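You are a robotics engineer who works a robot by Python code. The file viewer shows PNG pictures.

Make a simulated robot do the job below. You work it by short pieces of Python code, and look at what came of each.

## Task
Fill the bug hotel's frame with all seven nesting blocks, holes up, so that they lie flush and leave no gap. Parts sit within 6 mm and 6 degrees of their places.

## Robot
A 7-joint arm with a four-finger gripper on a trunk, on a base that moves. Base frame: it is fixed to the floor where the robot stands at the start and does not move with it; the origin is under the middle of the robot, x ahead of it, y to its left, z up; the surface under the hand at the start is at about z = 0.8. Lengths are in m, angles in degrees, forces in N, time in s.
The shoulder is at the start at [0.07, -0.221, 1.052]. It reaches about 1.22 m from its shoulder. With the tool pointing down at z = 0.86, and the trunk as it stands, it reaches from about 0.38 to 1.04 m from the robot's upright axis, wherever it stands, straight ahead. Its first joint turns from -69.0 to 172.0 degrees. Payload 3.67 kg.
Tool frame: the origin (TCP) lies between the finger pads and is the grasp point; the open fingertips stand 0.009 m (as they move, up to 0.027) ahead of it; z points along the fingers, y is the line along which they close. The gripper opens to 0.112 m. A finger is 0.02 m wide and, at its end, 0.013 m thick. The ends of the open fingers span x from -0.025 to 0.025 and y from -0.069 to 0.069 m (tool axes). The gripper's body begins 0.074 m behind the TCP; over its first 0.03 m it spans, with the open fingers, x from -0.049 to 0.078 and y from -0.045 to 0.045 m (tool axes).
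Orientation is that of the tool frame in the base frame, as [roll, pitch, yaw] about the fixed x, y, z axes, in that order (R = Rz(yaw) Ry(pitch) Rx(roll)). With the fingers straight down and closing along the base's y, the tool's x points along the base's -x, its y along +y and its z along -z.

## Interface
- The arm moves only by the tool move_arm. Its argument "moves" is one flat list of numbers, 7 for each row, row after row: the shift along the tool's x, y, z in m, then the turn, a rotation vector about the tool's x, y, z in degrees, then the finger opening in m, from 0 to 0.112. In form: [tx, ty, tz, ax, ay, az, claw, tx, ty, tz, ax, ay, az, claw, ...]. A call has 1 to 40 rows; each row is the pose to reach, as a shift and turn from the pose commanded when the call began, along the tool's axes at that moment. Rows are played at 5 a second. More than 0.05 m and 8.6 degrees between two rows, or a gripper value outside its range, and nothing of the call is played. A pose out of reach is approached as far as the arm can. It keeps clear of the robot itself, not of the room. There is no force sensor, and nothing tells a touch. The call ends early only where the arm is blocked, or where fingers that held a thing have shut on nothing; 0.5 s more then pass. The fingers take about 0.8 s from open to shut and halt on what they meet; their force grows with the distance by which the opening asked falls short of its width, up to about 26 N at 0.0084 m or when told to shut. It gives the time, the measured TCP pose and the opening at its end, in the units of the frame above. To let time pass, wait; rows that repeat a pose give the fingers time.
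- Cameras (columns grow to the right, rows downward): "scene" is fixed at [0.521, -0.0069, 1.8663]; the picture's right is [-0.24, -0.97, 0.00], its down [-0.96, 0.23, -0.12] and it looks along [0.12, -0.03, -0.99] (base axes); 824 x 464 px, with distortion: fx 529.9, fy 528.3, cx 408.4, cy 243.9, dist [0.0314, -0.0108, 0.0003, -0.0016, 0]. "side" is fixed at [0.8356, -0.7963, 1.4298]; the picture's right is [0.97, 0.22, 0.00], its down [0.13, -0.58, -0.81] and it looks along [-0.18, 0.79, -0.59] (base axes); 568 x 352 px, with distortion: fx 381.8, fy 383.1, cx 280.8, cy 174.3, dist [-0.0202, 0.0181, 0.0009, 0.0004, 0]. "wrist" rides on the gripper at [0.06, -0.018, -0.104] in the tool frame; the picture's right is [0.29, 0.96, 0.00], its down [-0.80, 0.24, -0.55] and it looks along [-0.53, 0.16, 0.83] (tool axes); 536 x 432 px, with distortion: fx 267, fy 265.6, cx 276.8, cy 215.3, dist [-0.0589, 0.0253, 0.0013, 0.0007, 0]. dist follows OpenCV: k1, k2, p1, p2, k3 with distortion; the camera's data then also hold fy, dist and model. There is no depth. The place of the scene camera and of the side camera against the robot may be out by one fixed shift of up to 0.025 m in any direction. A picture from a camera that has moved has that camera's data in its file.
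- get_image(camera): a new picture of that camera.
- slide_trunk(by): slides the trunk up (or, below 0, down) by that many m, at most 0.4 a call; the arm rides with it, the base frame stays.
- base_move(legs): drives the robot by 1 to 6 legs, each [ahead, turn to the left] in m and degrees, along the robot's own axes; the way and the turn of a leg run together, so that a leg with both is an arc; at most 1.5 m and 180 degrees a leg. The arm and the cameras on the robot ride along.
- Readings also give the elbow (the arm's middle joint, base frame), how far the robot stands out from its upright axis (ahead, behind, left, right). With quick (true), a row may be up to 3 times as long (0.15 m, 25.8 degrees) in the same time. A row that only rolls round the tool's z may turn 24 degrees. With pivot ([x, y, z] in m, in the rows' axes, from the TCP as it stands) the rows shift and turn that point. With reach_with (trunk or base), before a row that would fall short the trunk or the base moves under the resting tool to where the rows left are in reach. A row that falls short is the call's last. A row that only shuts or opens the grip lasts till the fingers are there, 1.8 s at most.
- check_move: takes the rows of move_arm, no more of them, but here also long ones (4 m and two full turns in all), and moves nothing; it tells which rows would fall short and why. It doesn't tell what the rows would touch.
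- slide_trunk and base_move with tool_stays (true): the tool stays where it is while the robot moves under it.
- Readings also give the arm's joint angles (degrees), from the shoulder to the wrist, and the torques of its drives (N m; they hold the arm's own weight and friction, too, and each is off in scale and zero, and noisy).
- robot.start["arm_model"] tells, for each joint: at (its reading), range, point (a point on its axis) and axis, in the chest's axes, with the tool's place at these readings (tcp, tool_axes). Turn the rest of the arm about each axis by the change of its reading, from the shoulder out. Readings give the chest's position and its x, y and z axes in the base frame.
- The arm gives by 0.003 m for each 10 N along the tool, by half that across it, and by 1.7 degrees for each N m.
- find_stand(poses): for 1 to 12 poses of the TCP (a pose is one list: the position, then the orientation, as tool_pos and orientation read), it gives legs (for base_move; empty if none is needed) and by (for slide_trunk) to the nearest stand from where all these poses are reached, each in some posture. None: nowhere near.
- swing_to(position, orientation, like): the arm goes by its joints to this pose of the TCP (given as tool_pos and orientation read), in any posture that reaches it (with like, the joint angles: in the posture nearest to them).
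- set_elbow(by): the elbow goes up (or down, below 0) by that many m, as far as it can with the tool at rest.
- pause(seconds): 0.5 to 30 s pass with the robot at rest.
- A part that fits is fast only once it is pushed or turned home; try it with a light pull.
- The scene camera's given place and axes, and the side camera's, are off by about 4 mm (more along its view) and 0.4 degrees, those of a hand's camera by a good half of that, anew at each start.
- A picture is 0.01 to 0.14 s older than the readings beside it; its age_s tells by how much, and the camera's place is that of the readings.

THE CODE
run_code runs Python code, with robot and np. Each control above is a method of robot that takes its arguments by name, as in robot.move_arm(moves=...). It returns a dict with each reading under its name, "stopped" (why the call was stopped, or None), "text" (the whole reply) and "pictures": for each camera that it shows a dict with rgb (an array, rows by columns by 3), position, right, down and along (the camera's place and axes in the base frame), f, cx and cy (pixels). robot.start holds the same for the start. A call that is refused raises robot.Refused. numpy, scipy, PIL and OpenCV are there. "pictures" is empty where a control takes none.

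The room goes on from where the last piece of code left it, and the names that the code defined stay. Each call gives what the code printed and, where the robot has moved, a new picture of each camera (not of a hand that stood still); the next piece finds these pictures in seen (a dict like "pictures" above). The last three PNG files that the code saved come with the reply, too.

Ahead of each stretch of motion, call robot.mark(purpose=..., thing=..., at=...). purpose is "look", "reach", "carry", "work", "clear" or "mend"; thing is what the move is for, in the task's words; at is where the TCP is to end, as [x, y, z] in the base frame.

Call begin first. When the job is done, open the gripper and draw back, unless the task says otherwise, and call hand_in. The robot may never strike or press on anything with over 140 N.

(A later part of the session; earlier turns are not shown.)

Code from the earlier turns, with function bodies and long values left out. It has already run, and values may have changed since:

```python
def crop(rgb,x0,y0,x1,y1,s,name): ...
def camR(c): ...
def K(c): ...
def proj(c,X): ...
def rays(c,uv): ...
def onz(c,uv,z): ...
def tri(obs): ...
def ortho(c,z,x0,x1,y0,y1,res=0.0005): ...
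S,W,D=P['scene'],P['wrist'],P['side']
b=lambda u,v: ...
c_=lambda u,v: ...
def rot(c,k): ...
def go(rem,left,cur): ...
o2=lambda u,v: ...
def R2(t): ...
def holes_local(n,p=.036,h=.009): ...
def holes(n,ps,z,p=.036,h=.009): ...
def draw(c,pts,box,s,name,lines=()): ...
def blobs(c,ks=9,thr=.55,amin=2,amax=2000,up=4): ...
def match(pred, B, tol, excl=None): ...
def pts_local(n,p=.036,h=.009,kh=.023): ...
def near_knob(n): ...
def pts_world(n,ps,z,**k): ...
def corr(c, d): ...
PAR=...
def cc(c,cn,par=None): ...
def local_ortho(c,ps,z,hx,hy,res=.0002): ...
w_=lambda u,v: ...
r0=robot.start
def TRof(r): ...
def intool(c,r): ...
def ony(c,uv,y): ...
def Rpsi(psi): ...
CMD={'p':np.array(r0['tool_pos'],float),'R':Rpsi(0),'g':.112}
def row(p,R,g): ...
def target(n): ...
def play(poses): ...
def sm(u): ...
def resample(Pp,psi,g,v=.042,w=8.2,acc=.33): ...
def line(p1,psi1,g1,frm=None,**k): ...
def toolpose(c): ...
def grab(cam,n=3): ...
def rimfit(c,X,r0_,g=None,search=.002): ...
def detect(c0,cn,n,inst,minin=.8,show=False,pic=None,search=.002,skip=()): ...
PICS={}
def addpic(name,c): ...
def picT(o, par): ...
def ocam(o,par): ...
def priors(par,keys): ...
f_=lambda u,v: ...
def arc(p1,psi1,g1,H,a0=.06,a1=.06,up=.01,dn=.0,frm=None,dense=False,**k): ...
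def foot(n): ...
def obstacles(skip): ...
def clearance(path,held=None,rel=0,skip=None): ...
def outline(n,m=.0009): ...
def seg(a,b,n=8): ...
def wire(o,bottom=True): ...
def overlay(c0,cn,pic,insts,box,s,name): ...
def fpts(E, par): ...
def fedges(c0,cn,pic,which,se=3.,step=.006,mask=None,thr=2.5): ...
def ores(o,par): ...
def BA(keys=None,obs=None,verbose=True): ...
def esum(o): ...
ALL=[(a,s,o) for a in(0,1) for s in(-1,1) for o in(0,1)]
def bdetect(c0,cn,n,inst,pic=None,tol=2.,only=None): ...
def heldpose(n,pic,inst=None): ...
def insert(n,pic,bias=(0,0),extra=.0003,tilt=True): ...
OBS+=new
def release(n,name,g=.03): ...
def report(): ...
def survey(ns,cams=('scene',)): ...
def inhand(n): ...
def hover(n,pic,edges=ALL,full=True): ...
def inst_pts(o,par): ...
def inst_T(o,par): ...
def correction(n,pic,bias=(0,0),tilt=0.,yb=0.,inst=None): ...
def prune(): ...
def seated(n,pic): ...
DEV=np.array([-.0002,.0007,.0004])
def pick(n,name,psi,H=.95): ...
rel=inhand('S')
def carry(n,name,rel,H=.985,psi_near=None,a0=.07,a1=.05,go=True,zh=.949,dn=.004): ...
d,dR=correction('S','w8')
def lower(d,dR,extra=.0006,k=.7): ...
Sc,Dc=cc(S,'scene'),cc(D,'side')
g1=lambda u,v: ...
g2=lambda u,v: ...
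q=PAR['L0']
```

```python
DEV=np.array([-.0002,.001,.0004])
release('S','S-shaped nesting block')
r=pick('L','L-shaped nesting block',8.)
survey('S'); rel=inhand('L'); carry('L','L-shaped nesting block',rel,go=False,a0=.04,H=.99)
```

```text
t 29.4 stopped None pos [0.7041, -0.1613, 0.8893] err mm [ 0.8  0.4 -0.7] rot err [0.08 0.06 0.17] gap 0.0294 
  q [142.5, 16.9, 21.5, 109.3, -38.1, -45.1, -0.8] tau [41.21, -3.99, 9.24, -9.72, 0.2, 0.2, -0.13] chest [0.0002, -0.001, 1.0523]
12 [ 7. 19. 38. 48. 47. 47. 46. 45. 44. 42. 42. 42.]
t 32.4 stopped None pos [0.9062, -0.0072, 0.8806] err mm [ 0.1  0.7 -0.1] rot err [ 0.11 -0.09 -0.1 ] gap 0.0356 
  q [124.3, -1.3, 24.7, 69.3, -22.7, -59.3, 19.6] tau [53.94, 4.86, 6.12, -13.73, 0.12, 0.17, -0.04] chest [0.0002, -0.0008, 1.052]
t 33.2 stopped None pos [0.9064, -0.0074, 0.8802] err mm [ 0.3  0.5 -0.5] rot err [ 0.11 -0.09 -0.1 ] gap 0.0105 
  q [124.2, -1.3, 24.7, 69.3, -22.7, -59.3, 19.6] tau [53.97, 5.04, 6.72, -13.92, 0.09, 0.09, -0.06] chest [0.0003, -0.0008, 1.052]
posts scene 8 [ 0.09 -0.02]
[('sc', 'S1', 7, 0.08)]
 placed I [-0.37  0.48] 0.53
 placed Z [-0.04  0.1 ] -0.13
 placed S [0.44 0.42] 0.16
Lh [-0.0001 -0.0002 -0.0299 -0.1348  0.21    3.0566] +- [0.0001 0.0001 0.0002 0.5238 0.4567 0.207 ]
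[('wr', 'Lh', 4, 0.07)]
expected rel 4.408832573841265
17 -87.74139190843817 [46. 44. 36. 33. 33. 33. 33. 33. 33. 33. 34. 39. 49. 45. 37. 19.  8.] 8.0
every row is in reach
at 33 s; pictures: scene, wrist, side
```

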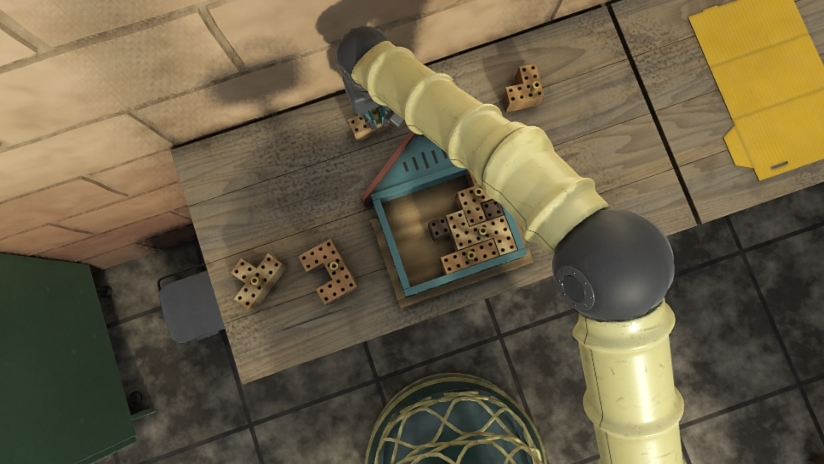

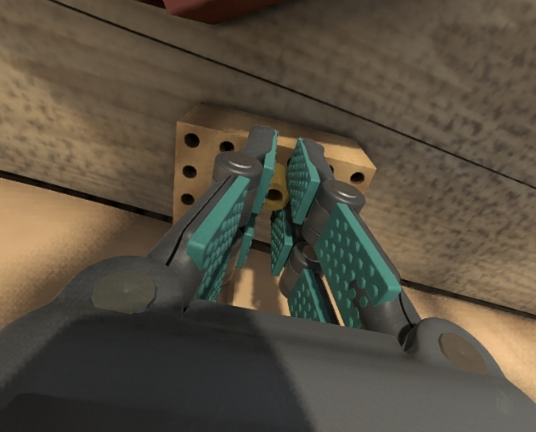

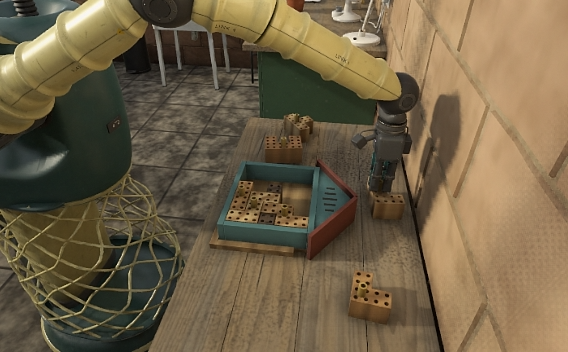

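```python
r=carry('L','L-shaped nesting block',rel,a0=.04,H=.985)
ED=[e for e in ALL if e[2]]+[(1,1,0),(0,1,0)]
cs=hover('L','w10',ED); prune(); d,dR=correction('L','w10')
```

```text
17 -87.74139190843817 [46. 44. 35. 29. 28. 28. 28. 28. 28. 28. 29. 35. 44. 42. 35. 19.  8.] 8.0
t 37.1 stopped None pos [0.6164, -0.0073, 0.9488] err mm [ 0.  -0.6 -0.2] rot err [ 0.   -0.1   0.14] gap 0.01 
  q [158.3, -11.4, 17.8, 115.2, 5.4, -40.6, 104.3] tau [31.1, 14.09, -0.57, -12.6, 0.2, 0.15, -0.1] chest [0.0001, -0.0009, 1.0522]
tool-cmd [-1.1  0.6  1.1] [0.12 0.09 0.16]
wrist [ 0.002   0.0003  0.0007 -0.1836 -0.0542 -0.2784] +- [0.0003 0.0011 0.0017 0.0338 0.047  0.0618]
g [0.8501 0.8603 0.0361 0.009  0.0243 0.0001] +- [0.002  0.002  0.     0.     0.0001 0.0001]
F0 [ 0.6604 -0.0921  5.3082] +- [0.0002 0.0002 0.0699]
fd [ 0.0007  0.0143 -0.0005] +- [0.0001 0.0001 0.0001]
Lh [-0.0001 -0.0001 -0.0299 -0.0048  0.2281  2.7889] +- [0.0002 0.0002 0.002  0.519  0.4602 0.2145]
@w10 [-0.0001 -0.0001 -0.0004  0.0344 -0.0086  0.0344] +- [0.0003 0.0003 0.0002 0.0521 0.0536 0.0393]
[('wr', 'Z1', 13, 0.08), ('wr', 'U0', 12, 0.06), ('wr', 'F0', 6, 0.13), ('wr', 'F0e', 94, 0.22), ('sc', 'Sh', 1, 0.05), ('sc', 'S1', 7, 0.08), ('wr', 'Lh', 4, 0.06), ('wr', 'Z1', 6, 0.12), ('wr', 'S1', 1, 0.13), ('wr', 'F0e', 69, 0.18)]
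[((0, 1, 0), 16, 0.14), ((0, 1, 1), 17, 0.14), ((1, 1, 0), 19, 0.07), ((1, 1, 1), 17, 0.02)]
L top off mm [-1.16 -0.26] bottom off [-1.22  0.09] yaw off -0.06 tilt x,y 0.39 0.09 top above flush mm 59.4
 placed I [-0.3   0.48] 0.56
 placed Z [0.06 0.08] -0.11
 placed S [0.42 0.37] 0.19
L top off mm [-1.16 -0.26] bottom off [-1.22  0.09] yaw off -0.06 tilt x,y 0.39 0.09 top above flush mm 59.4
corr [  1.2    0.09 -59.33] [-0.   -0.    0.06] tool dev [-1.15  0.54  0.69]
at 37 s; pictures: scene, wrist, side, a.png
```

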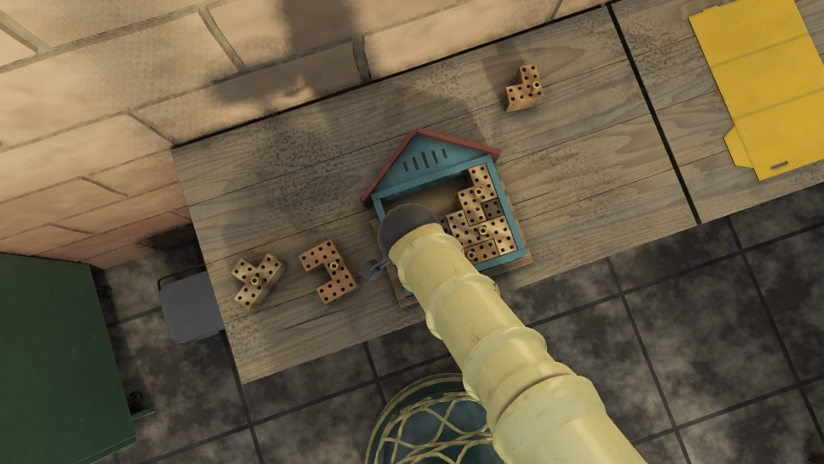

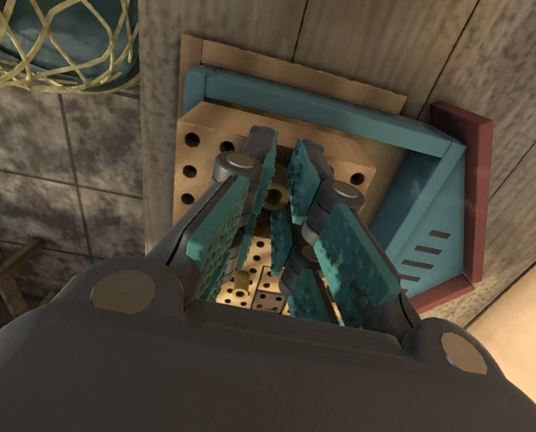

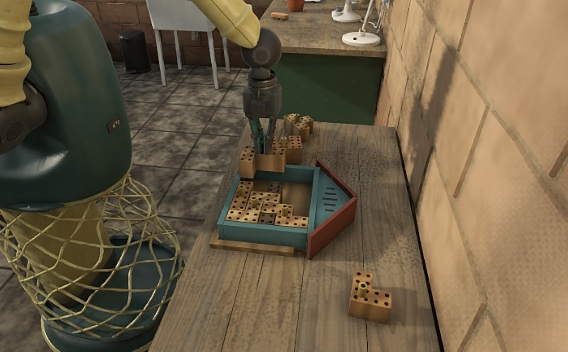

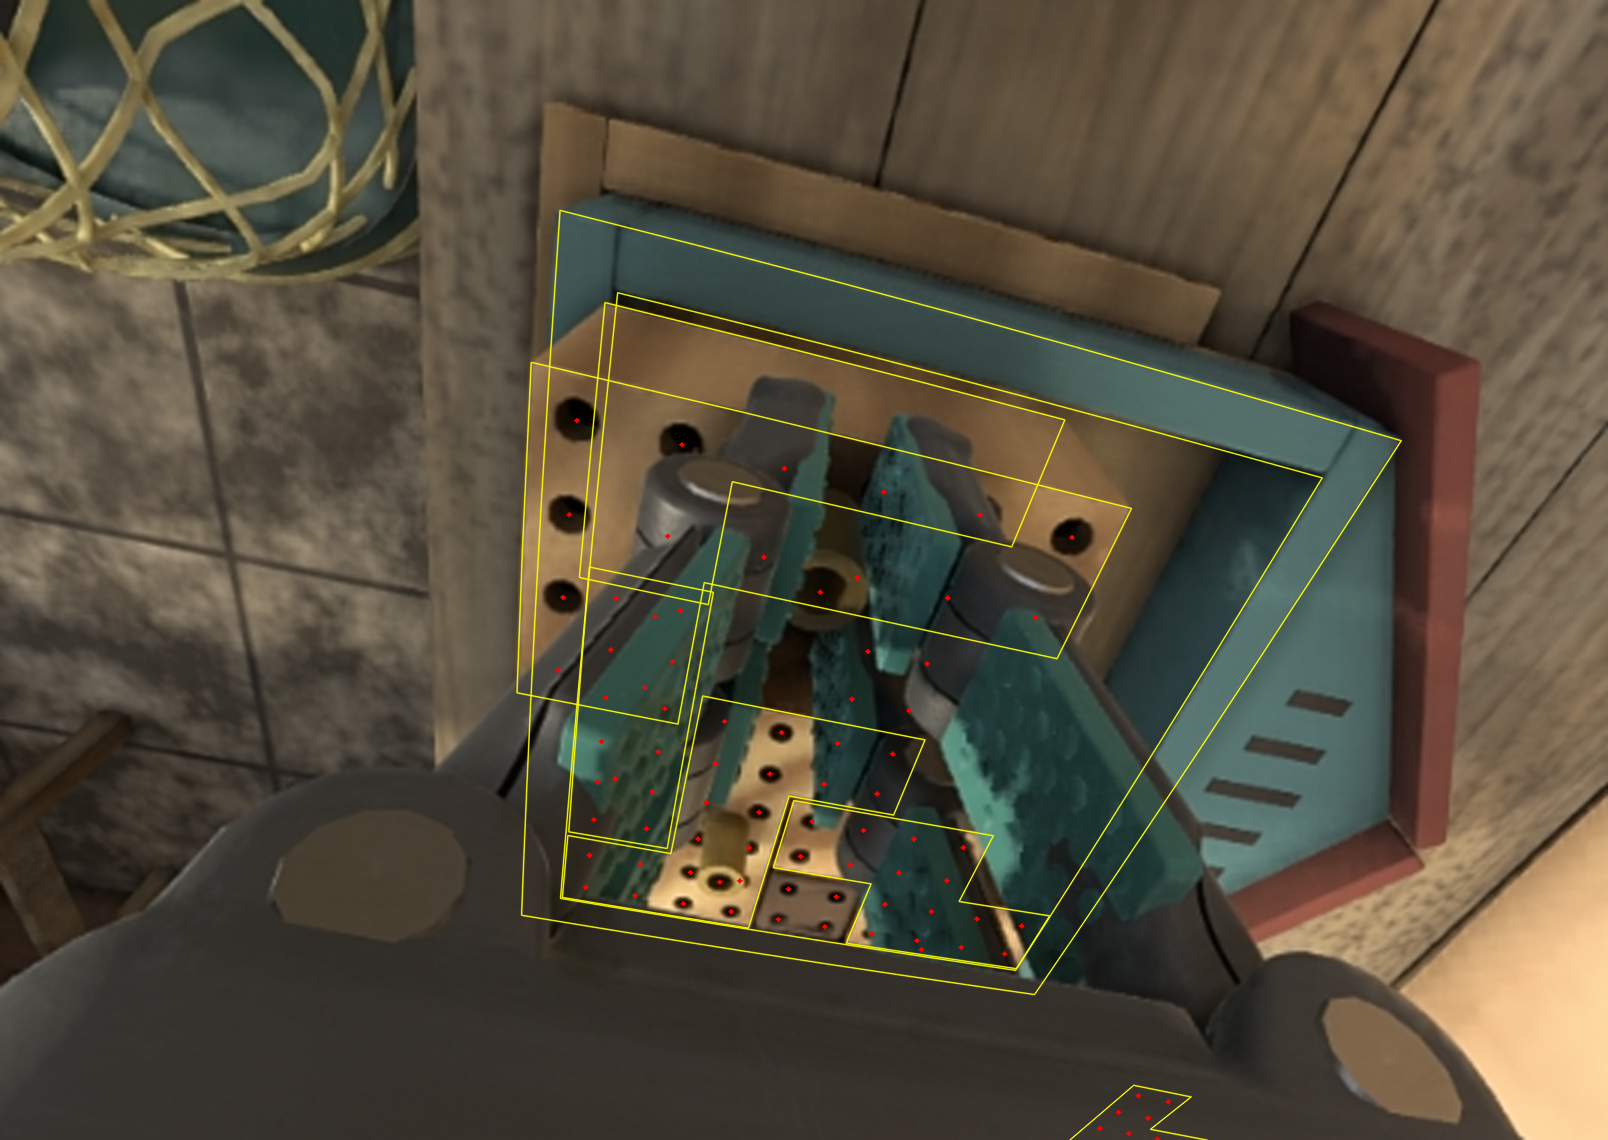

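```python
r=lower(np.array([.0007,.0002,d[2]]),dR,k=1.); seated('L','w11')
```

```text
t 39.2 stopped None pos [0.6171, -0.0079, 0.8906] err mm [ 0.  -1.4  1.5] rot err [ 0.1  -0.1   0.08] gap 0.01 
  q [153.2, -13.1, 17.1, 116.3, 6.2, -34.5, 103.7] tau [33.77, 12.05, -1.04, -10.06, 0.11, 0.22, -0.05] chest [0.0001, -0.0008, 1.0522]
Lh2 [-0.0001 -0.0001 -0.0299 -0.1445  0.1323  2.7131] +- [0.0001 0.0001 0.0002 0.5196 0.4594 0.2055]
@w11 [-0.      0.0013  0.0004  0.0592 -0.0359 -0.0154] +- [0.0001 0.0001 0.0001 0.0527 0.05   0.0345]
[('wr', 'Lh2', 4, 0.08), ('wr', 'Z1', 3, 0.1), ('wr', 'F0e', 54, 0.15)]
L top off mm [0.14 0.06] bottom off [-0.06  0.16] yaw off -0.2 tilt x,y 0.09 0.23 top above flush mm 0.2
tool dev [-0.6   0.88  1.42]
at 39 s; pictures: scene, wrist, side
```

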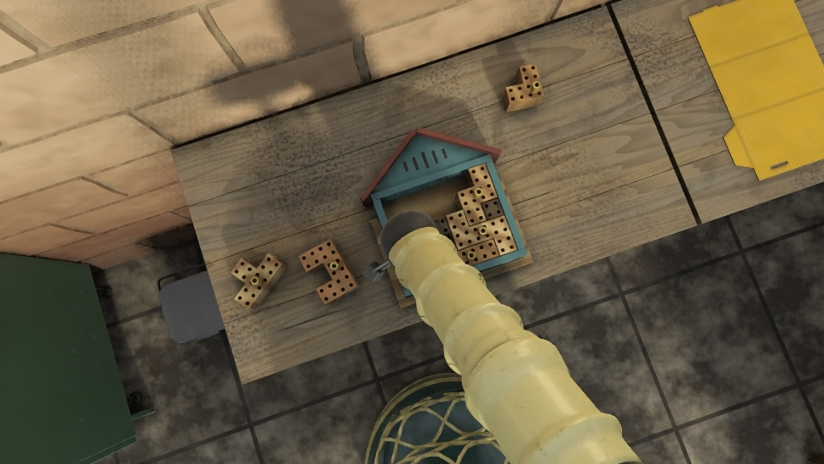

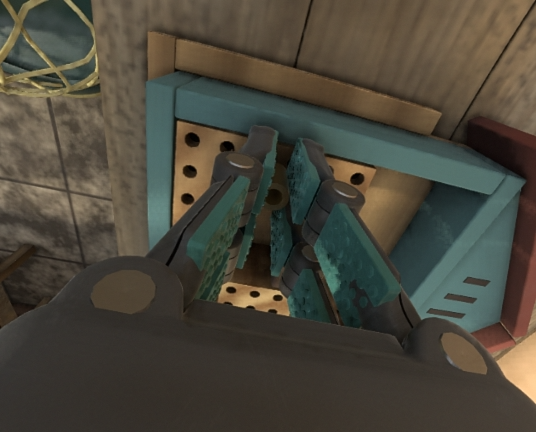

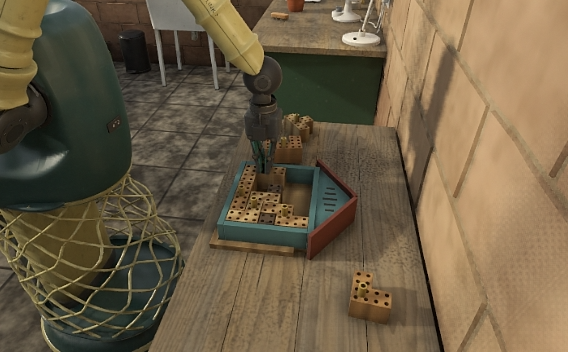

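```python
DEV=np.array([-.0004,.0009,.0004])
release('L','L-shaped nesting block')
r=pick('U','U-shaped nesting block',-65.,H=.94)
survey('LS'); rel=inhand('U'); carry('U','U-shaped nesting block',rel,go=False,a0=.03,a1=.02,H=.985,psi_near=100,dn=.012)
```

```text
t 40.0 stopped None pos [0.6169, -0.0068, 0.8881] err mm [-0.2 -0.3 -1. ] rot err [ 0.   -0.1   0.08] gap 0.0295 
  q [153.1, -13.2, 17.0, 116.3, 6.2, -34.4, 103.6] tau [34.36, 12.7, -1.17, -10.62, 0.05, 0.23, -0.04] chest [0.0001, -0.0007, 1.0522]
9 [ 7. 16. 29. 51. 71. 74. 65. 63. 62.]
t 42.3 stopped None pos [0.6347, 0.1373, 0.8814] err mm [1.4 0.7 0.5] rot err [ 0.01  0.22 -0.2 ] gap 0.0356 
  q [145.5, -13.6, 31.1, 104.4, -11.1, -40.1, 106.7] tau [37.59, 16.51, 3.64, -11.12, 0.23, 0.16, -0.13] chest [0.0001, -0.0008, 1.0525]
t 42.8 stopped None pos [0.6343, 0.1374, 0.881] err mm [1.  0.8 0.1] rot err [ 0.01  0.22 -0.2 ] gap 0.0102 
  q [145.5, -13.6, 31.1, 104.5, -11.1, -40.1, 106.7] tau [36.52, 15.92, 2.65, -12.61, 0.04, 0.34, -0.15] chest [0.0002, -0.0006, 1.0525]
posts scene 8 [0.1  0.03]
[('sc', 'L1', 13, 0.08), ('sc', 'S1', 13, 0.08)]
 placed I [-0.3   0.48] 0.56
 placed Z [0.06 0.08] -0.11
 placed L [0.03 0.2 ] -0.18
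 placed S [0.36 0.33] 0.06
Uh [ 0.0001 -0.0001 -0.0309  0.375   0.0772 81.3395] +- [0.     0.     0.0002 0.1603 0.3145 0.0529]
[('wr', 'Uh', 12, 0.08)]
expected rel 80.5854108752806
25 103.9686453521914 [32. 32. 45. 62. 58. 51. 45. 38. 33. 27. 21. 20. 20. 20. 20. 22. 20. 20. 20. 20. 20. 18. 13. 12.  8.] 8.0
every row is in reach
at 43 s; pictures: scene, wrist, side
```

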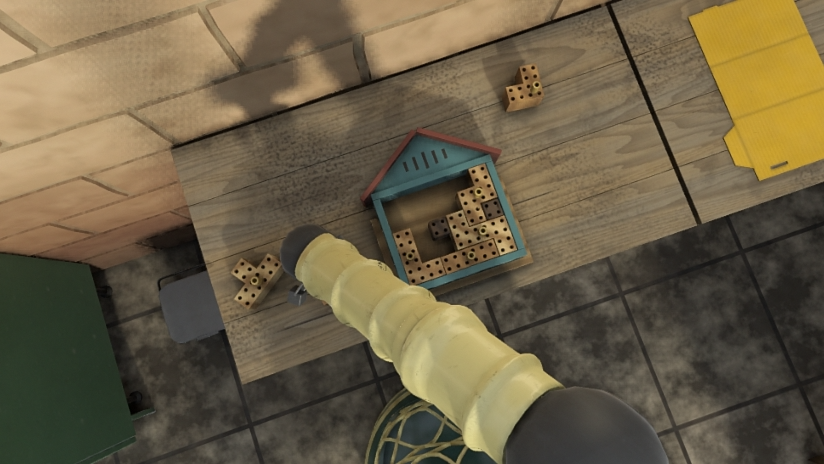

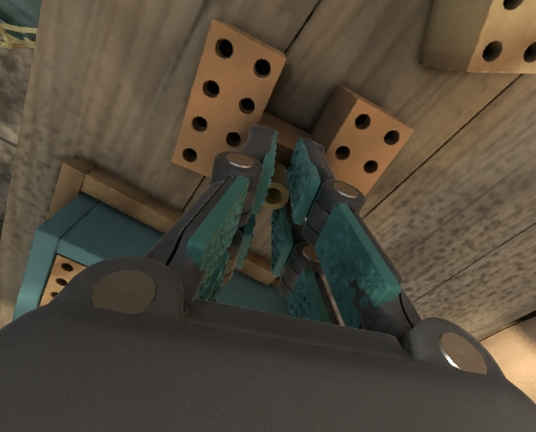

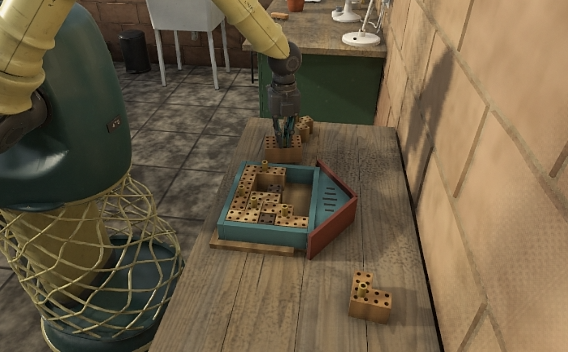

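```python
r=carry('U','U-shaped nesting block',rel,a0=.03,a1=.02,H=.985,psi_near=100,dn=.012)
ED=[e for e in ALL if e[2]]+[(0,1,0)]
cs=hover('U','w12',ED); prune(); d,dR=correction('U','w12')
```

```text
25 103.9686453521914 [32. 32. 45. 62. 58. 51. 45. 38. 33. 27. 21. 20. 20. 20. 20. 22. 20. 20. 20. 20. 20. 18. 13. 12.  8.] 8.0
t 48.3 stopped None pos [0.6561, -0.0393, 0.9473] err mm [ 0.3 -0.2 -1.7] rot err [ 0.17  0.14 -0.27] gap 0.0102 
  q [130.4, 27.6, 54.4, 111.4, -59.7, -66.5, -37.7] tau [42.17, -3.72, 16.91, -8.31, 0.06, 0.15, -0.07] chest [0.0005, 0.0003, 1.0521]
tool-cmd [ 0.1  0.1 -0.1] [ 0.31 -0.03 -0.16]
wrist [ 0.0021  0.0004  0.001  -0.1788 -0.0836 -0.2425] +- [0.0002 0.0011 0.0017 0.0322 0.045  0.059 ]
g [0.8501 0.8603 0.036  0.009  0.0243 0.0001] +- [0.0021 0.0021 0.     0.     0.0001 0.0001]
F0 [ 0.6607 -0.0923  5.2748] +- [0.0002 0.0002 0.0671]
fd [ 0.0007  0.0143 -0.0005] +- [0.     0.0001 0.0001]
Uh [ 0.0002  0.0001 -0.0309  0.2457  0.1076 81.669 ] +- [0.0002 0.0002 0.0021 0.2311 0.3697 0.0886]
@w12 [-0.0008  0.0007 -0.     -0.0145 -0.0217 -0.0671] +- [0.0003 0.0003 0.0002 0.0482 0.0487 0.0366]
[('wr', 'S1', 1, 0.14), ('wr', 'F0e', 69, 0.17), ('sc', 'L1', 13, 0.08), ('sc', 'S1', 13, 0.08), ('wr', 'Uh', 11, 0.11), ('wr', 'I1', 6, 0.05), ('wr', 'Z1', 8, 0.09), ('wr', 'F0', 3, 0.16), ('wr', 'F0e', 57, 0.28), ('sc', 'Uh', 2, 0.09)]
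[((0, -1, 1), 18, -0.04), ((0, 1, 0), 15, 0.27), ((0, 1, 1), 15, 0.29), ((1, 1, 1), 9, -0.08)]
U top off mm [-0.67  0.51] bottom off [-0.79  0.64] yaw off 0.14 tilt x,y 0.14 0.16 top above flush mm 57.7
 placed I [-0.32  0.49] 0.55
 placed Z [0.02 0.05] -0.11
 placed L [0.02 0.21] -0.18
 placed S [0.36 0.29] 0.08
U top off mm [-0.67  0.51] bottom off [-0.79  0.64] yaw off 0.14 tilt x,y 0.14 0.16 top above flush mm 57.7
corr [  0.82  -0.54 -57.57] [-0.   -0.   -0.14] tool dev [-0.69  0.83 -0.11]
at 48 s; pictures: scene, wrist, side, a.png
```

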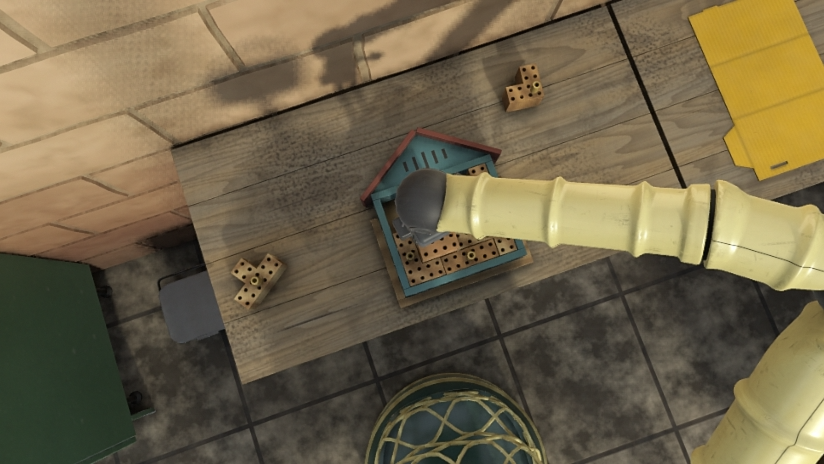

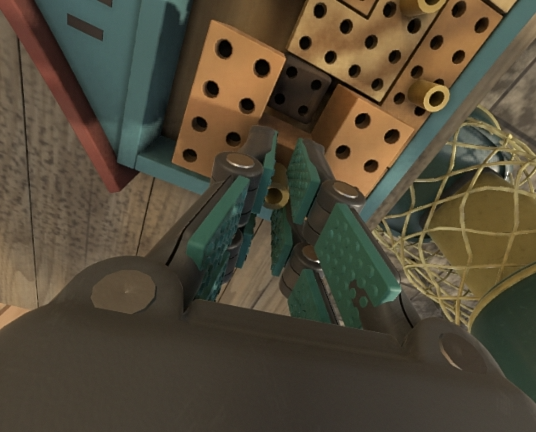

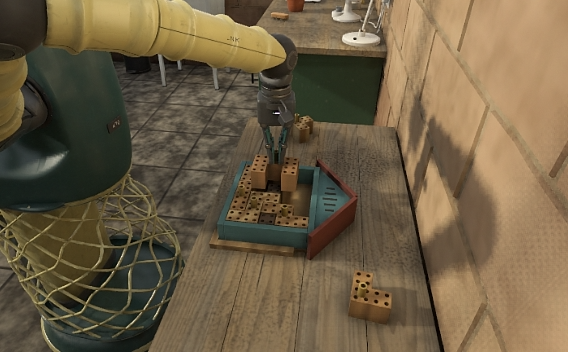

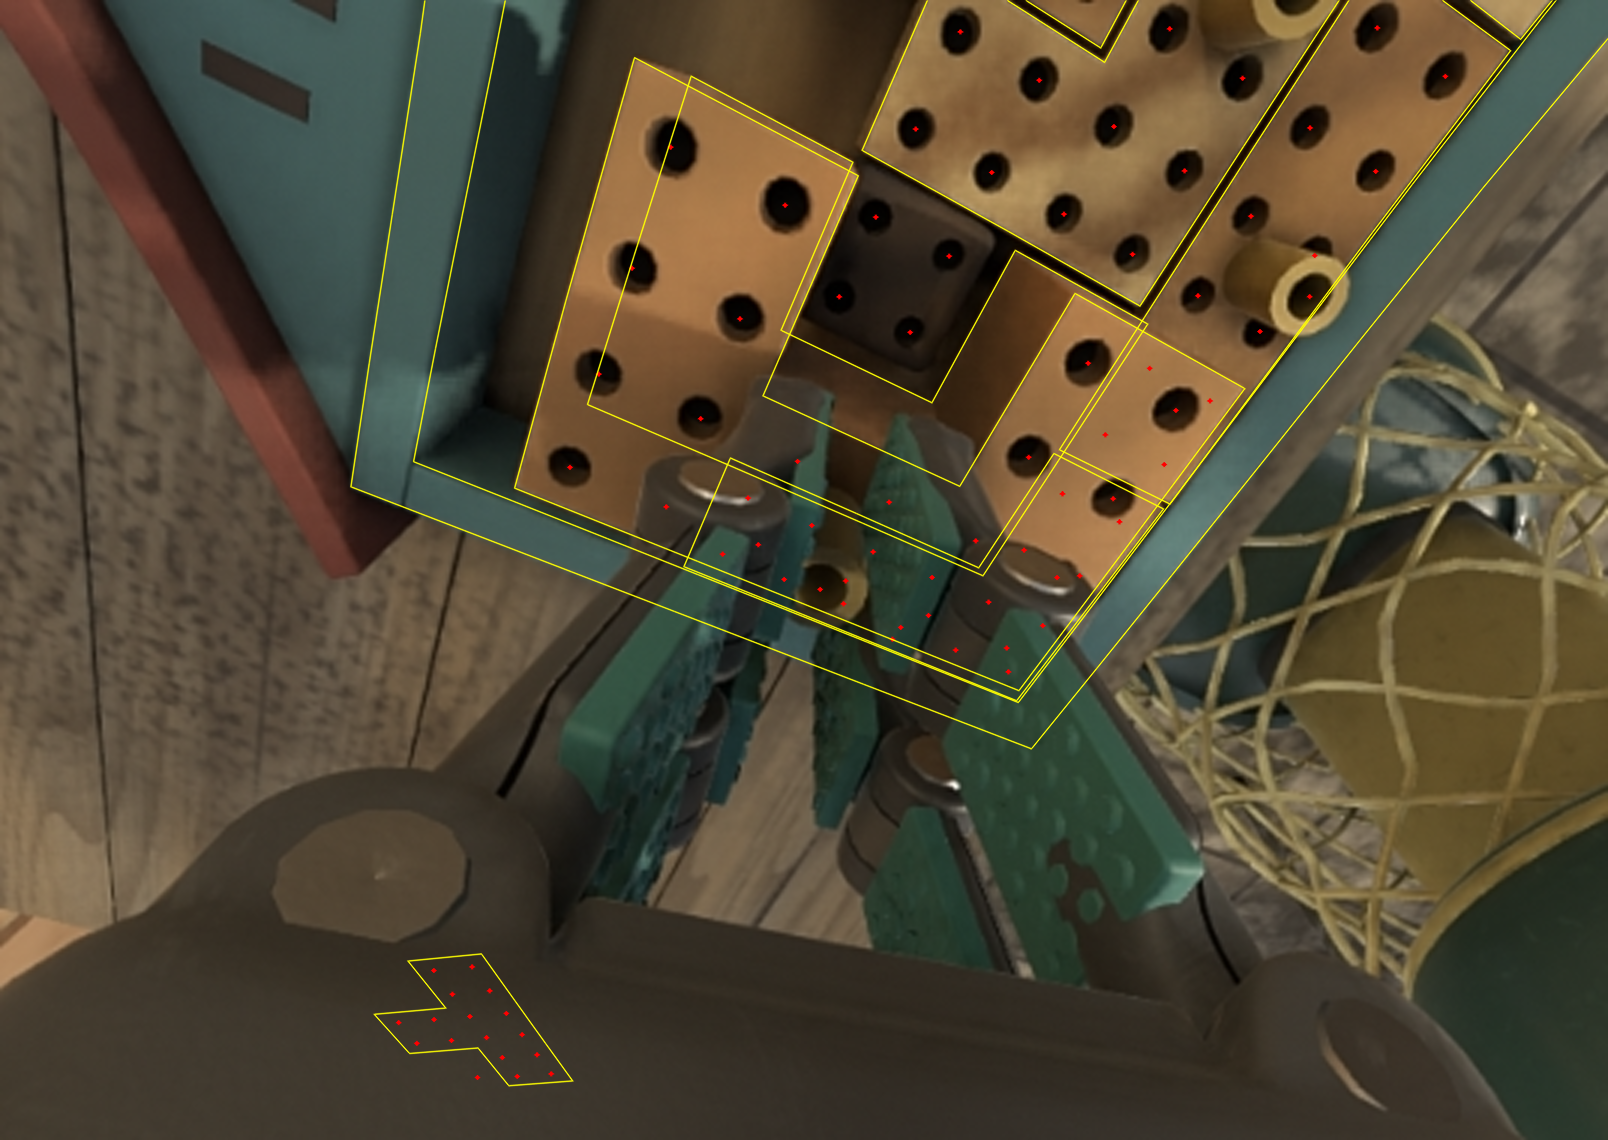

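```python
r=lower(np.array([.0005,-.0004,d[2]]),dR,k=1.); seated('U','w13')
print(clearance([(CMD['p']+DEV,CMD['psi'],.028)],skip='U'), R2(-CMD['psi'])@(PAR['L1'][:2]-CMD['p'][:2]-DEV[:2]), r['elbow'])
```

```text
t 50.5 stopped None pos [0.6576, -0.0388, 0.8914] err mm [1.3 0.7 0.6] rot err [ 0.07  0.12 -0.23] gap 0.0102 
  q [126.9, 26.5, 51.9, 112.5, -63.9, -62.1, -35.6] tau [41.91, -2.59, 15.41, -6.61, 0.08, 0.15, -0.07] chest [0.0004, -0.0002, 1.0535]
Uh2 [ 0.0002  0.0001 -0.0309  0.2485  0.0814 81.6846] +- [0.     0.     0.0002 0.2326 0.3729 0.0582]
@w13 [ 0.0011  0.001  -0.0002 -0.1143  0.794  -0.0687] +- [0.0001 0.0001 0.0001 0.0551 0.0594 0.0326]
[('wr', 'Uh2', 11, 0.13), ('wr', 'I1', 8, 0.2), ('wr', 'Z1', 8, 0.26), ('wr', 'L1', 4, 0.65), ('wr', 'F0', 2, 0.41), ('wr', 'F0e', 25, 0.82)]
U top off mm [0.28 0.48] bottom off [-0.55  0.39] yaw off 0.08 tilt x,y -0.19 0.94 top above flush mm -1.0
tool dev [ 0.17  1.48 -0.6 ]
[4.] [0.04141829 0.03033438] [0.4663, -0.4277, 1.3211]
at 51 s; pictures: scene, wrist, side
```

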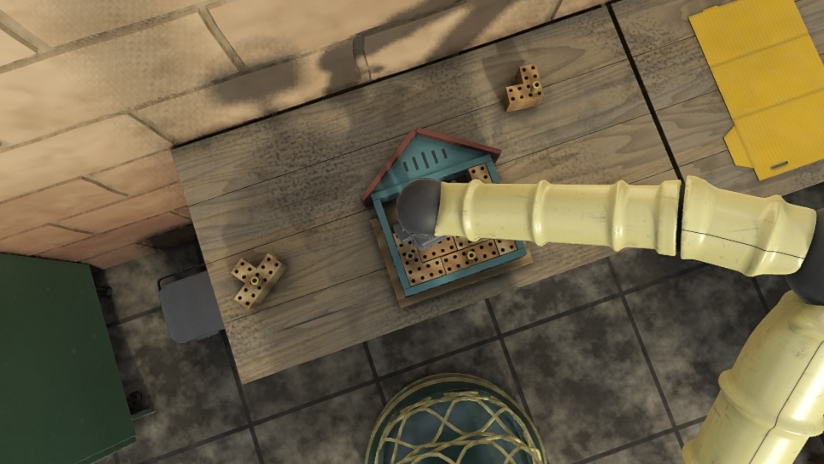

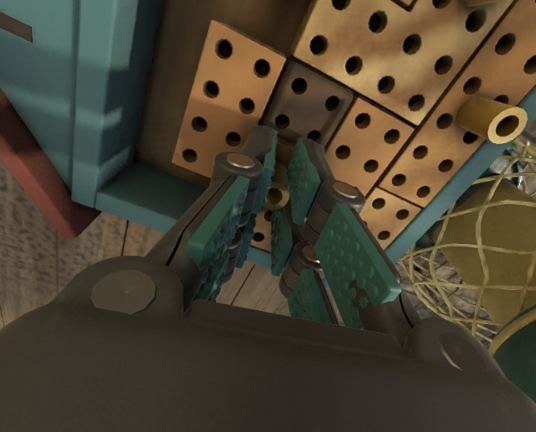

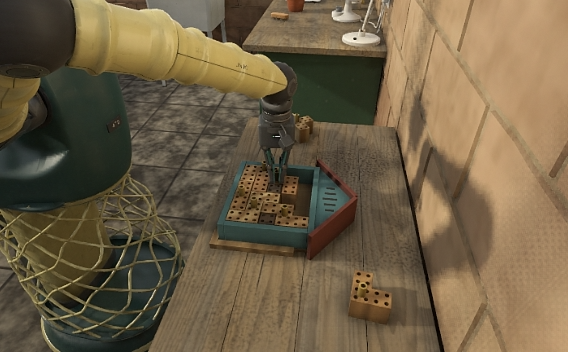

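```python
q=PAR['V0']
t_=robot.check_move(moves=[float(x) for x in row([*q[:2],.95],Rpsi(118),.03)+row([*q[:2],.88],Rpsi(118),.03)])['text']; print(t_); assert 'every row' in t_
release('U','U-shaped nesting block',g=.026)
r=pick('V','small corner nesting block',118.)
survey('U'); rel=inhand('V'); carry('V','small corner nesting block',rel,go=False,a0=.05,a1=.04,H=.985,psi_near=-55,dn=.008)
```

```text
every row is in reach
t 51.1 stopped None pos [0.6577, -0.0392, 0.8911] err mm [1.4 0.3 0.3] rot err [ 0.19  0.05 -0.13] gap 0.026 
  q [126.9, 26.6, 51.9, 112.5, -63.9, -62.1, -35.6] tau [42.14, -2.45, 15.99, -6.79, 0.21, 0.02, -0.24] chest [0.0004, -0.0004, 1.0534]
15 [  6.  18.  36.  47.  38.  39.  47.  47.  51.  75. 105. 116. 115. 115. 115.]
t 54.6 stopped None pos [0.8859, -0.3259, 0.8815] err mm [1.5 0.6 0.6] rot err [-0.18 -0.09  0.1 ] gap 0.0349 
  q [116.4, 38.2, 50.4, 78.1, -64.6, -73.9, -89.1] tau [50.34, -8.95, 17.47, -7.72, 0.1, 0.25, -0.06] chest [0.0004, -0.0006, 1.0539]
t 56.1 stopped None pos [0.8851, -0.3259, 0.8823] err mm [0.7 0.6 1.4] rot err [-0.22 -0.01  0.1 ] gap 0.0135 
  q [116.5, 38.3, 50.4, 78.3, -64.6, -73.9, -89.0] tau [51.05, -9.69, 18.38, -7.77, 0.2, 0.1, -0.21] chest [0.0005, -0.0006, 1.0539]
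posts scene 8 [ 0.07 -0.03]
[('sc', 'U1', 17, 0.08)]
 placed I [-0.32  0.49] 0.55
 placed Z [0.02 0.05] -0.11
 placed L [0.02 0.21] -0.18
 placed S [0.36 0.29] 0.08
 placed U [0.53 0.29] 0.2
Vh [   0.0016    0.0001   -0.0299    0.5638    0.144  -119.5608] +- [0.0003 0.0001 0.0007 0.514  0.6163 0.3199]
[('wr', 'Vh', 3, 0.07)]
expected rel -119.65284488185854
26 -55.16442940418017 [103. 103.  98.  94.  89.  81.  66.  52.  41.  32.  28.  28.  28.  28.  28.  28.  28.  29.  33.  42.  39.  28.  26.  18.  17.   8.] 8.0
every row is in reach
at 56 s; pictures: scene, wrist, side
```

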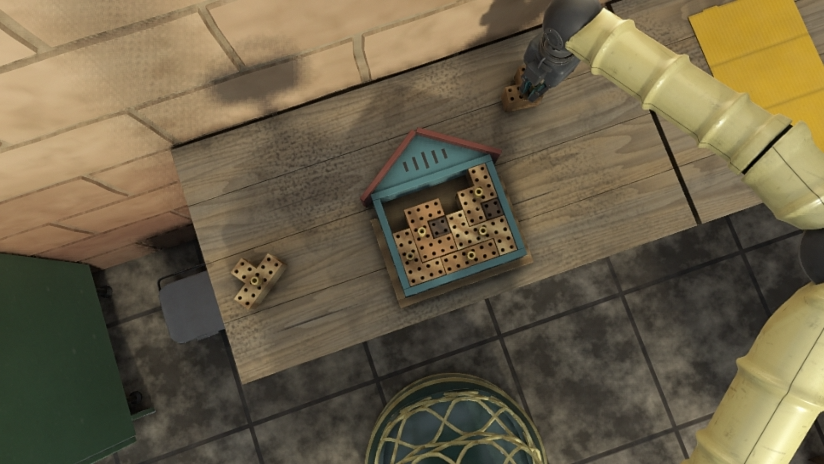

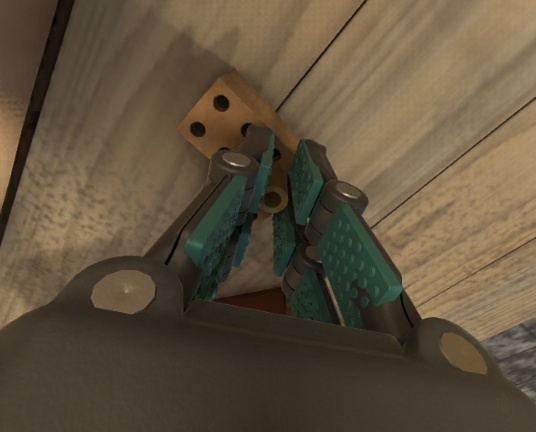

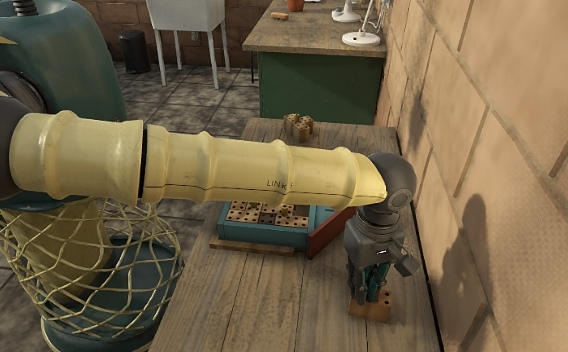

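```python
r=carry('V','small corner nesting block',rel,a0=.05,a1=.04,H=.985,psi_near=-55,dn=.008,zh=.950)
_pri=priors
def priors(par,keys):
    return _pri(par,[k for k in keys if k[:2]!='Vh'])+[par[k][[0,1,3,4]]/VPRI for k in keys if k[:2]=='Vh']
VPRI=np.array([.002,.0006,1,2.]) if r['finger_gap']>.0112 else np.array([.0004,.0006,.7,.7])
if r['finger_gap']<=.0112: PAR['Vh'][0]=0
ED=[e for e in ALL if e[2]]+[(0,1,0)]
cs=hover('V','w14',ED); prune(); d,dR=correction('V','w14')
```

```text
26 -55.16442940418017 [103. 103.  98.  94.  89.  81.  66.  52.  41.  32.  28.  28.  28.  28.  28.  28.  28.  29.  33.  41.  39.  29.  26.  19.  17.   9.] 9.0
t 61.8 stopped None pos [0.724, 0.0048, 0.9511] err mm [-0.6  1.7  1.1] rot err [ 0.08  0.06 -0.04] gap 0.0135 
  q [142.2, 4.3, 30.6, 99.5, -27.5, -51.7, 96.2] tau [42.28, 5.23, 7.46, -12.91, 0.19, 0.09, -0.12] chest [0.0003, -0.0002, 1.0535]
tool-cmd [-0.4  2.1  1.9] [-0.04  0.06 -0.11]
wrist [ 0.0021  0.0004  0.001  -0.167  -0.1111 -0.2148] +- [0.0002 0.0011 0.0017 0.0306 0.0422 0.0552]
g [ 0.8502  0.8605  0.036   0.009   0.0242 -0.    ] +- [0.0021 0.0021 0.     0.     0.0001 0.0001]
F0 [ 0.6609 -0.0924  5.222 ] +- [0.0002 0.0002 0.0627]
fd [ 0.0007  0.0144 -0.0007] +- [0.     0.     0.0001]
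Vh [   0.0018   -0.0002   -0.0307   -0.2478    0.6549 -119.8707] +- [0.0003 0.0002 0.0023 0.635  1.1405 0.35  ]
@w14 [-0.0006  0.0003 -0.0006  0.0031  0.1043  0.1453] +- [0.0003 0.0003 0.0002 0.041  0.0552 0.0372]
[('sc', 'Uh', 2, 0.08), ('sc', 'U1', 17, 0.08), ('wr', 'Vh', 3, 0.05), ('wr', 'I1', 8, 0.08), ('wr', 'Z1', 15, 0.07), ('wr', 'L1', 7, 0.09), ('wr', 'S1', 9, 0.07), ('wr', 'U1', 15, 0.08), ('wr', 'F0', 7, 0.13), ('wr', 'F0e', 22, 0.75)]
[((0, 1, 1), 7, -1.22), ((1, -1, 1), 11, 0.13), ((1, 1, 1), 4, -0.23)]
V top off mm [-0.04 -0.01] bottom off [-0.66  0.36] yaw off -0.23 tilt x,y 0.36 0.74 top above flush mm 60.1
 placed I [-0.35  0.5 ] 0.56
 placed Z [0.   0.07] -0.13
 placed L [0.03 0.08] -0.24
 placed S [0.25 0.27] 0.11
 placed U [0.58 0.21] 0.23
V top off mm [-0.04 -0.01] bottom off [-0.66  0.36] yaw off -0.23 tilt x,y 0.36 0.74 top above flush mm 60.1
corr [  0.56  -0.24 -60.13] [-0.   -0.    0.22] tool dev [-0.99  2.35  1.26]
at 62 s; pictures: scene, wrist, side, a.png
```

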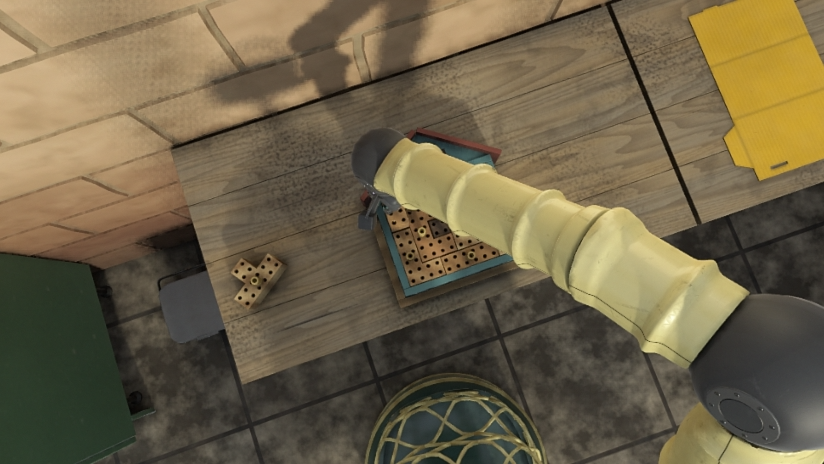

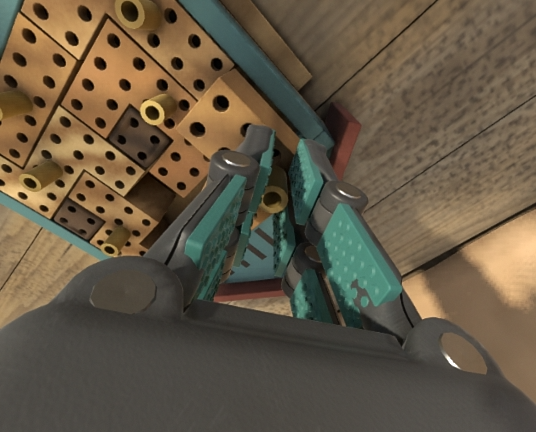

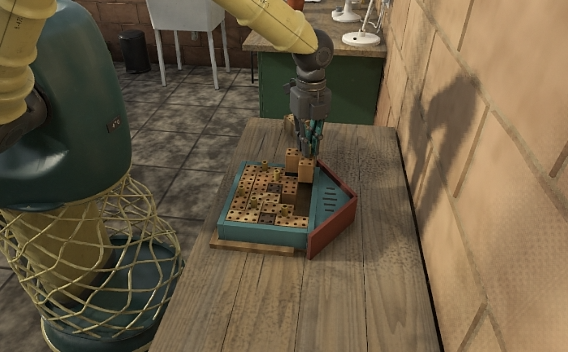

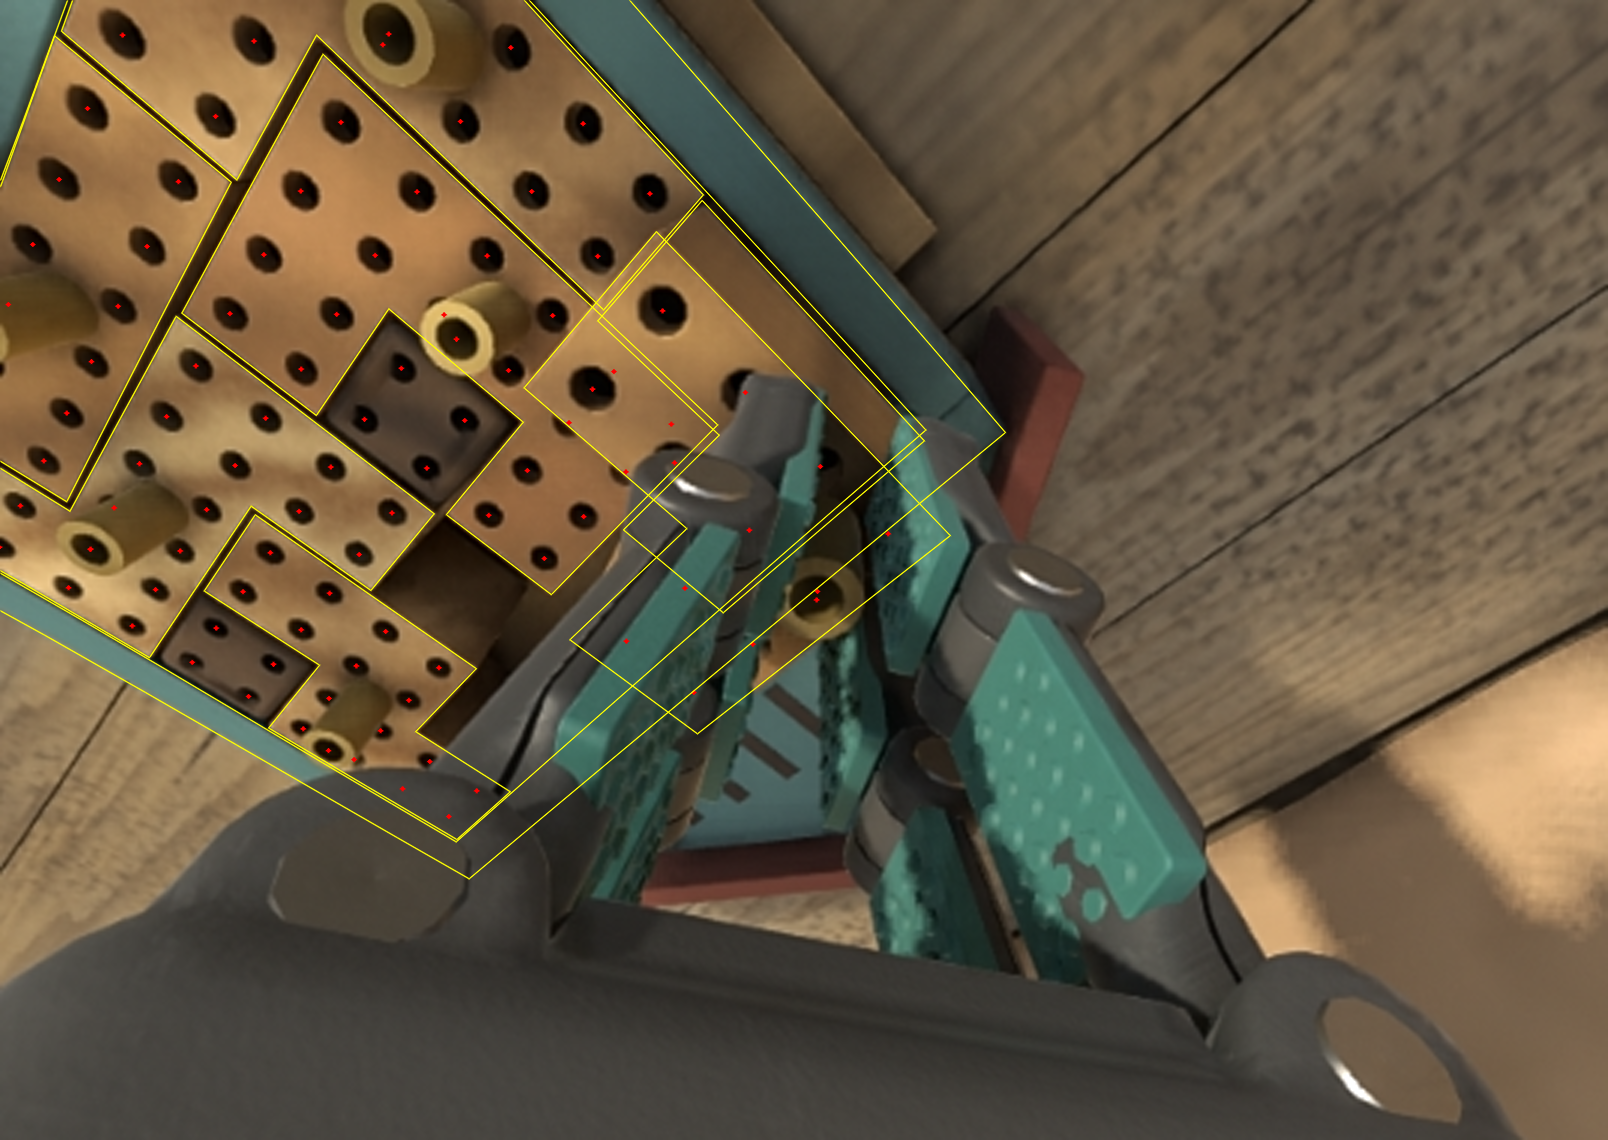

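```python
oa=[o for o in OBS if o['inst']=='Vh'][0]; PAR['@tmp']=np.zeros(6)
ob=detect(PICS['tmp'],'wrist','V','Vh',pic='tmp',minin=.75); PAR.pop('@tmp'); print(oa['i'],oa['uv'],ob['i'],ob['uv'])
VPRI=np.array([.003,.0006,.3,.3])
BA(['Vh','@w14'],[o for o in OBS if o.get('pic')=='w14']); d,dR=correction('V','w14')
overlay(cs['side'],'side','w14',['Vh','F0'],(265,130,345,210),12,'a.png')
```

```text
[ 6  7 12] [[220.34129188 103.20839727]
 [196.98277768 129.10650715]
 [271.72334703 199.48038977]] [ 6  7 12] [[220.67820427 103.09195167]
 [197.322152   129.1300568 ]
 [271.7467949  199.45607531]]
Vh [   0.0018   -0.0002   -0.0303   -0.0242    0.0367 -119.8802] +- [0.0002 0.0001 0.0004 0.2732 0.2909 0.2234]
@w14 [-0.0007  0.0003 -0.0004  0.0409  0.0543  0.146 ] +- [0.0001 0.0001 0.0001 0.0348 0.0399 0.0178]
[('wr', 'Vh', 3, 0.08), ('wr', 'I1', 8, 0.09), ('wr', 'Z1', 15, 0.06), ('wr', 'L1', 7, 0.08), ('wr', 'S1', 9, 0.07), ('wr', 'U1', 15, 0.08), ('wr', 'F0', 7, 0.13), ('wr', 'F0e', 14, 0.16)]
V top off mm [-0.05  0.06] bottom off [-0.18  0.09] yaw off -0.23 tilt x,y 0.02 0.16 top above flush mm 60.8
corr [  0.16  -0.07 -60.86] [-0.   -0.    0.23] tool dev [-1.03  2.37  1.53]
at 62 s; pictures: a.png
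```

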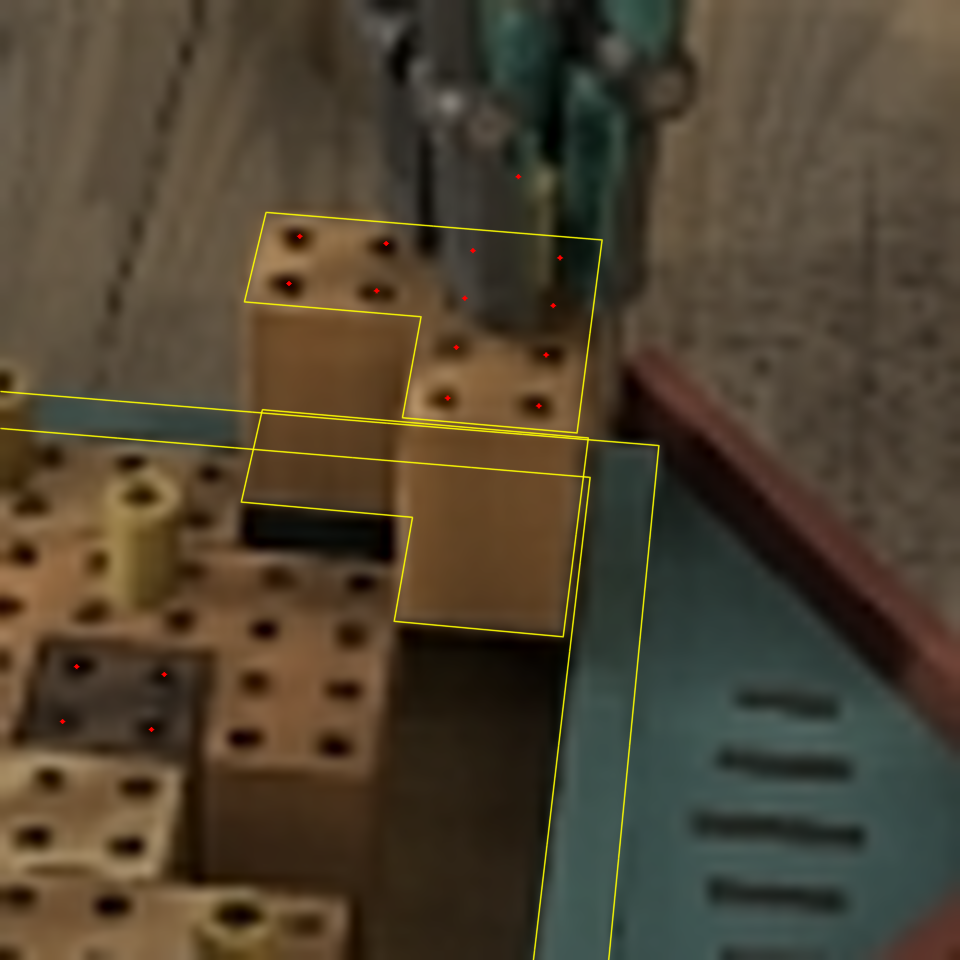

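```python
r=lower(np.array([.0001,.0005,d[2]]),dR,k=1.,extra=.0001); seated('V','w15')
```

```text
t 64.2 stopped None pos [0.7256, 0.0058, 0.891] err mm [0.9 2.2 2. ] rot err [ 0.08  0.06 -0.17] gap 0.0135 
  q [138.5, 2.7, 28.9, 100.6, -28.9, -46.2, 97.0] tau [42.84, 5.75, 7.28, -11.42, 0.05, 0.2, -0.16] chest [0.0003, -0.0002, 1.053]
Vh2 [   0.0018   -0.0001   -0.0303   -0.0363   -0.0007 -119.5807] +- [0.0002 0.0001 0.0004 0.273  0.2898 0.2213]
@w15 [ 0.0009  0.0004  0.0001 -0.0217 -0.0838 -0.1052] +- [0.     0.     0.0001 0.0318 0.0474 0.0202]
[('wr', 'Vh2', 3, 0.04), ('wr', 'Z1', 5, 0.09), ('wr', 'L1', 5, 0.1), ('wr', 'S1', 5, 0.09), ('wr', 'U1', 17, 0.12), ('wr', 'F0', 5, 0.11), ('wr', 'F0e', 12, 0.43)]
V top off mm [0.76 0.36] bottom off [0.64 0.41] yaw off -0.07 tilt x,y 0.04 0.14 top above flush mm 0.1
tool dev [-0.38  2.21  1.79]
at 64 s; pictures: scene, wrist, side
```

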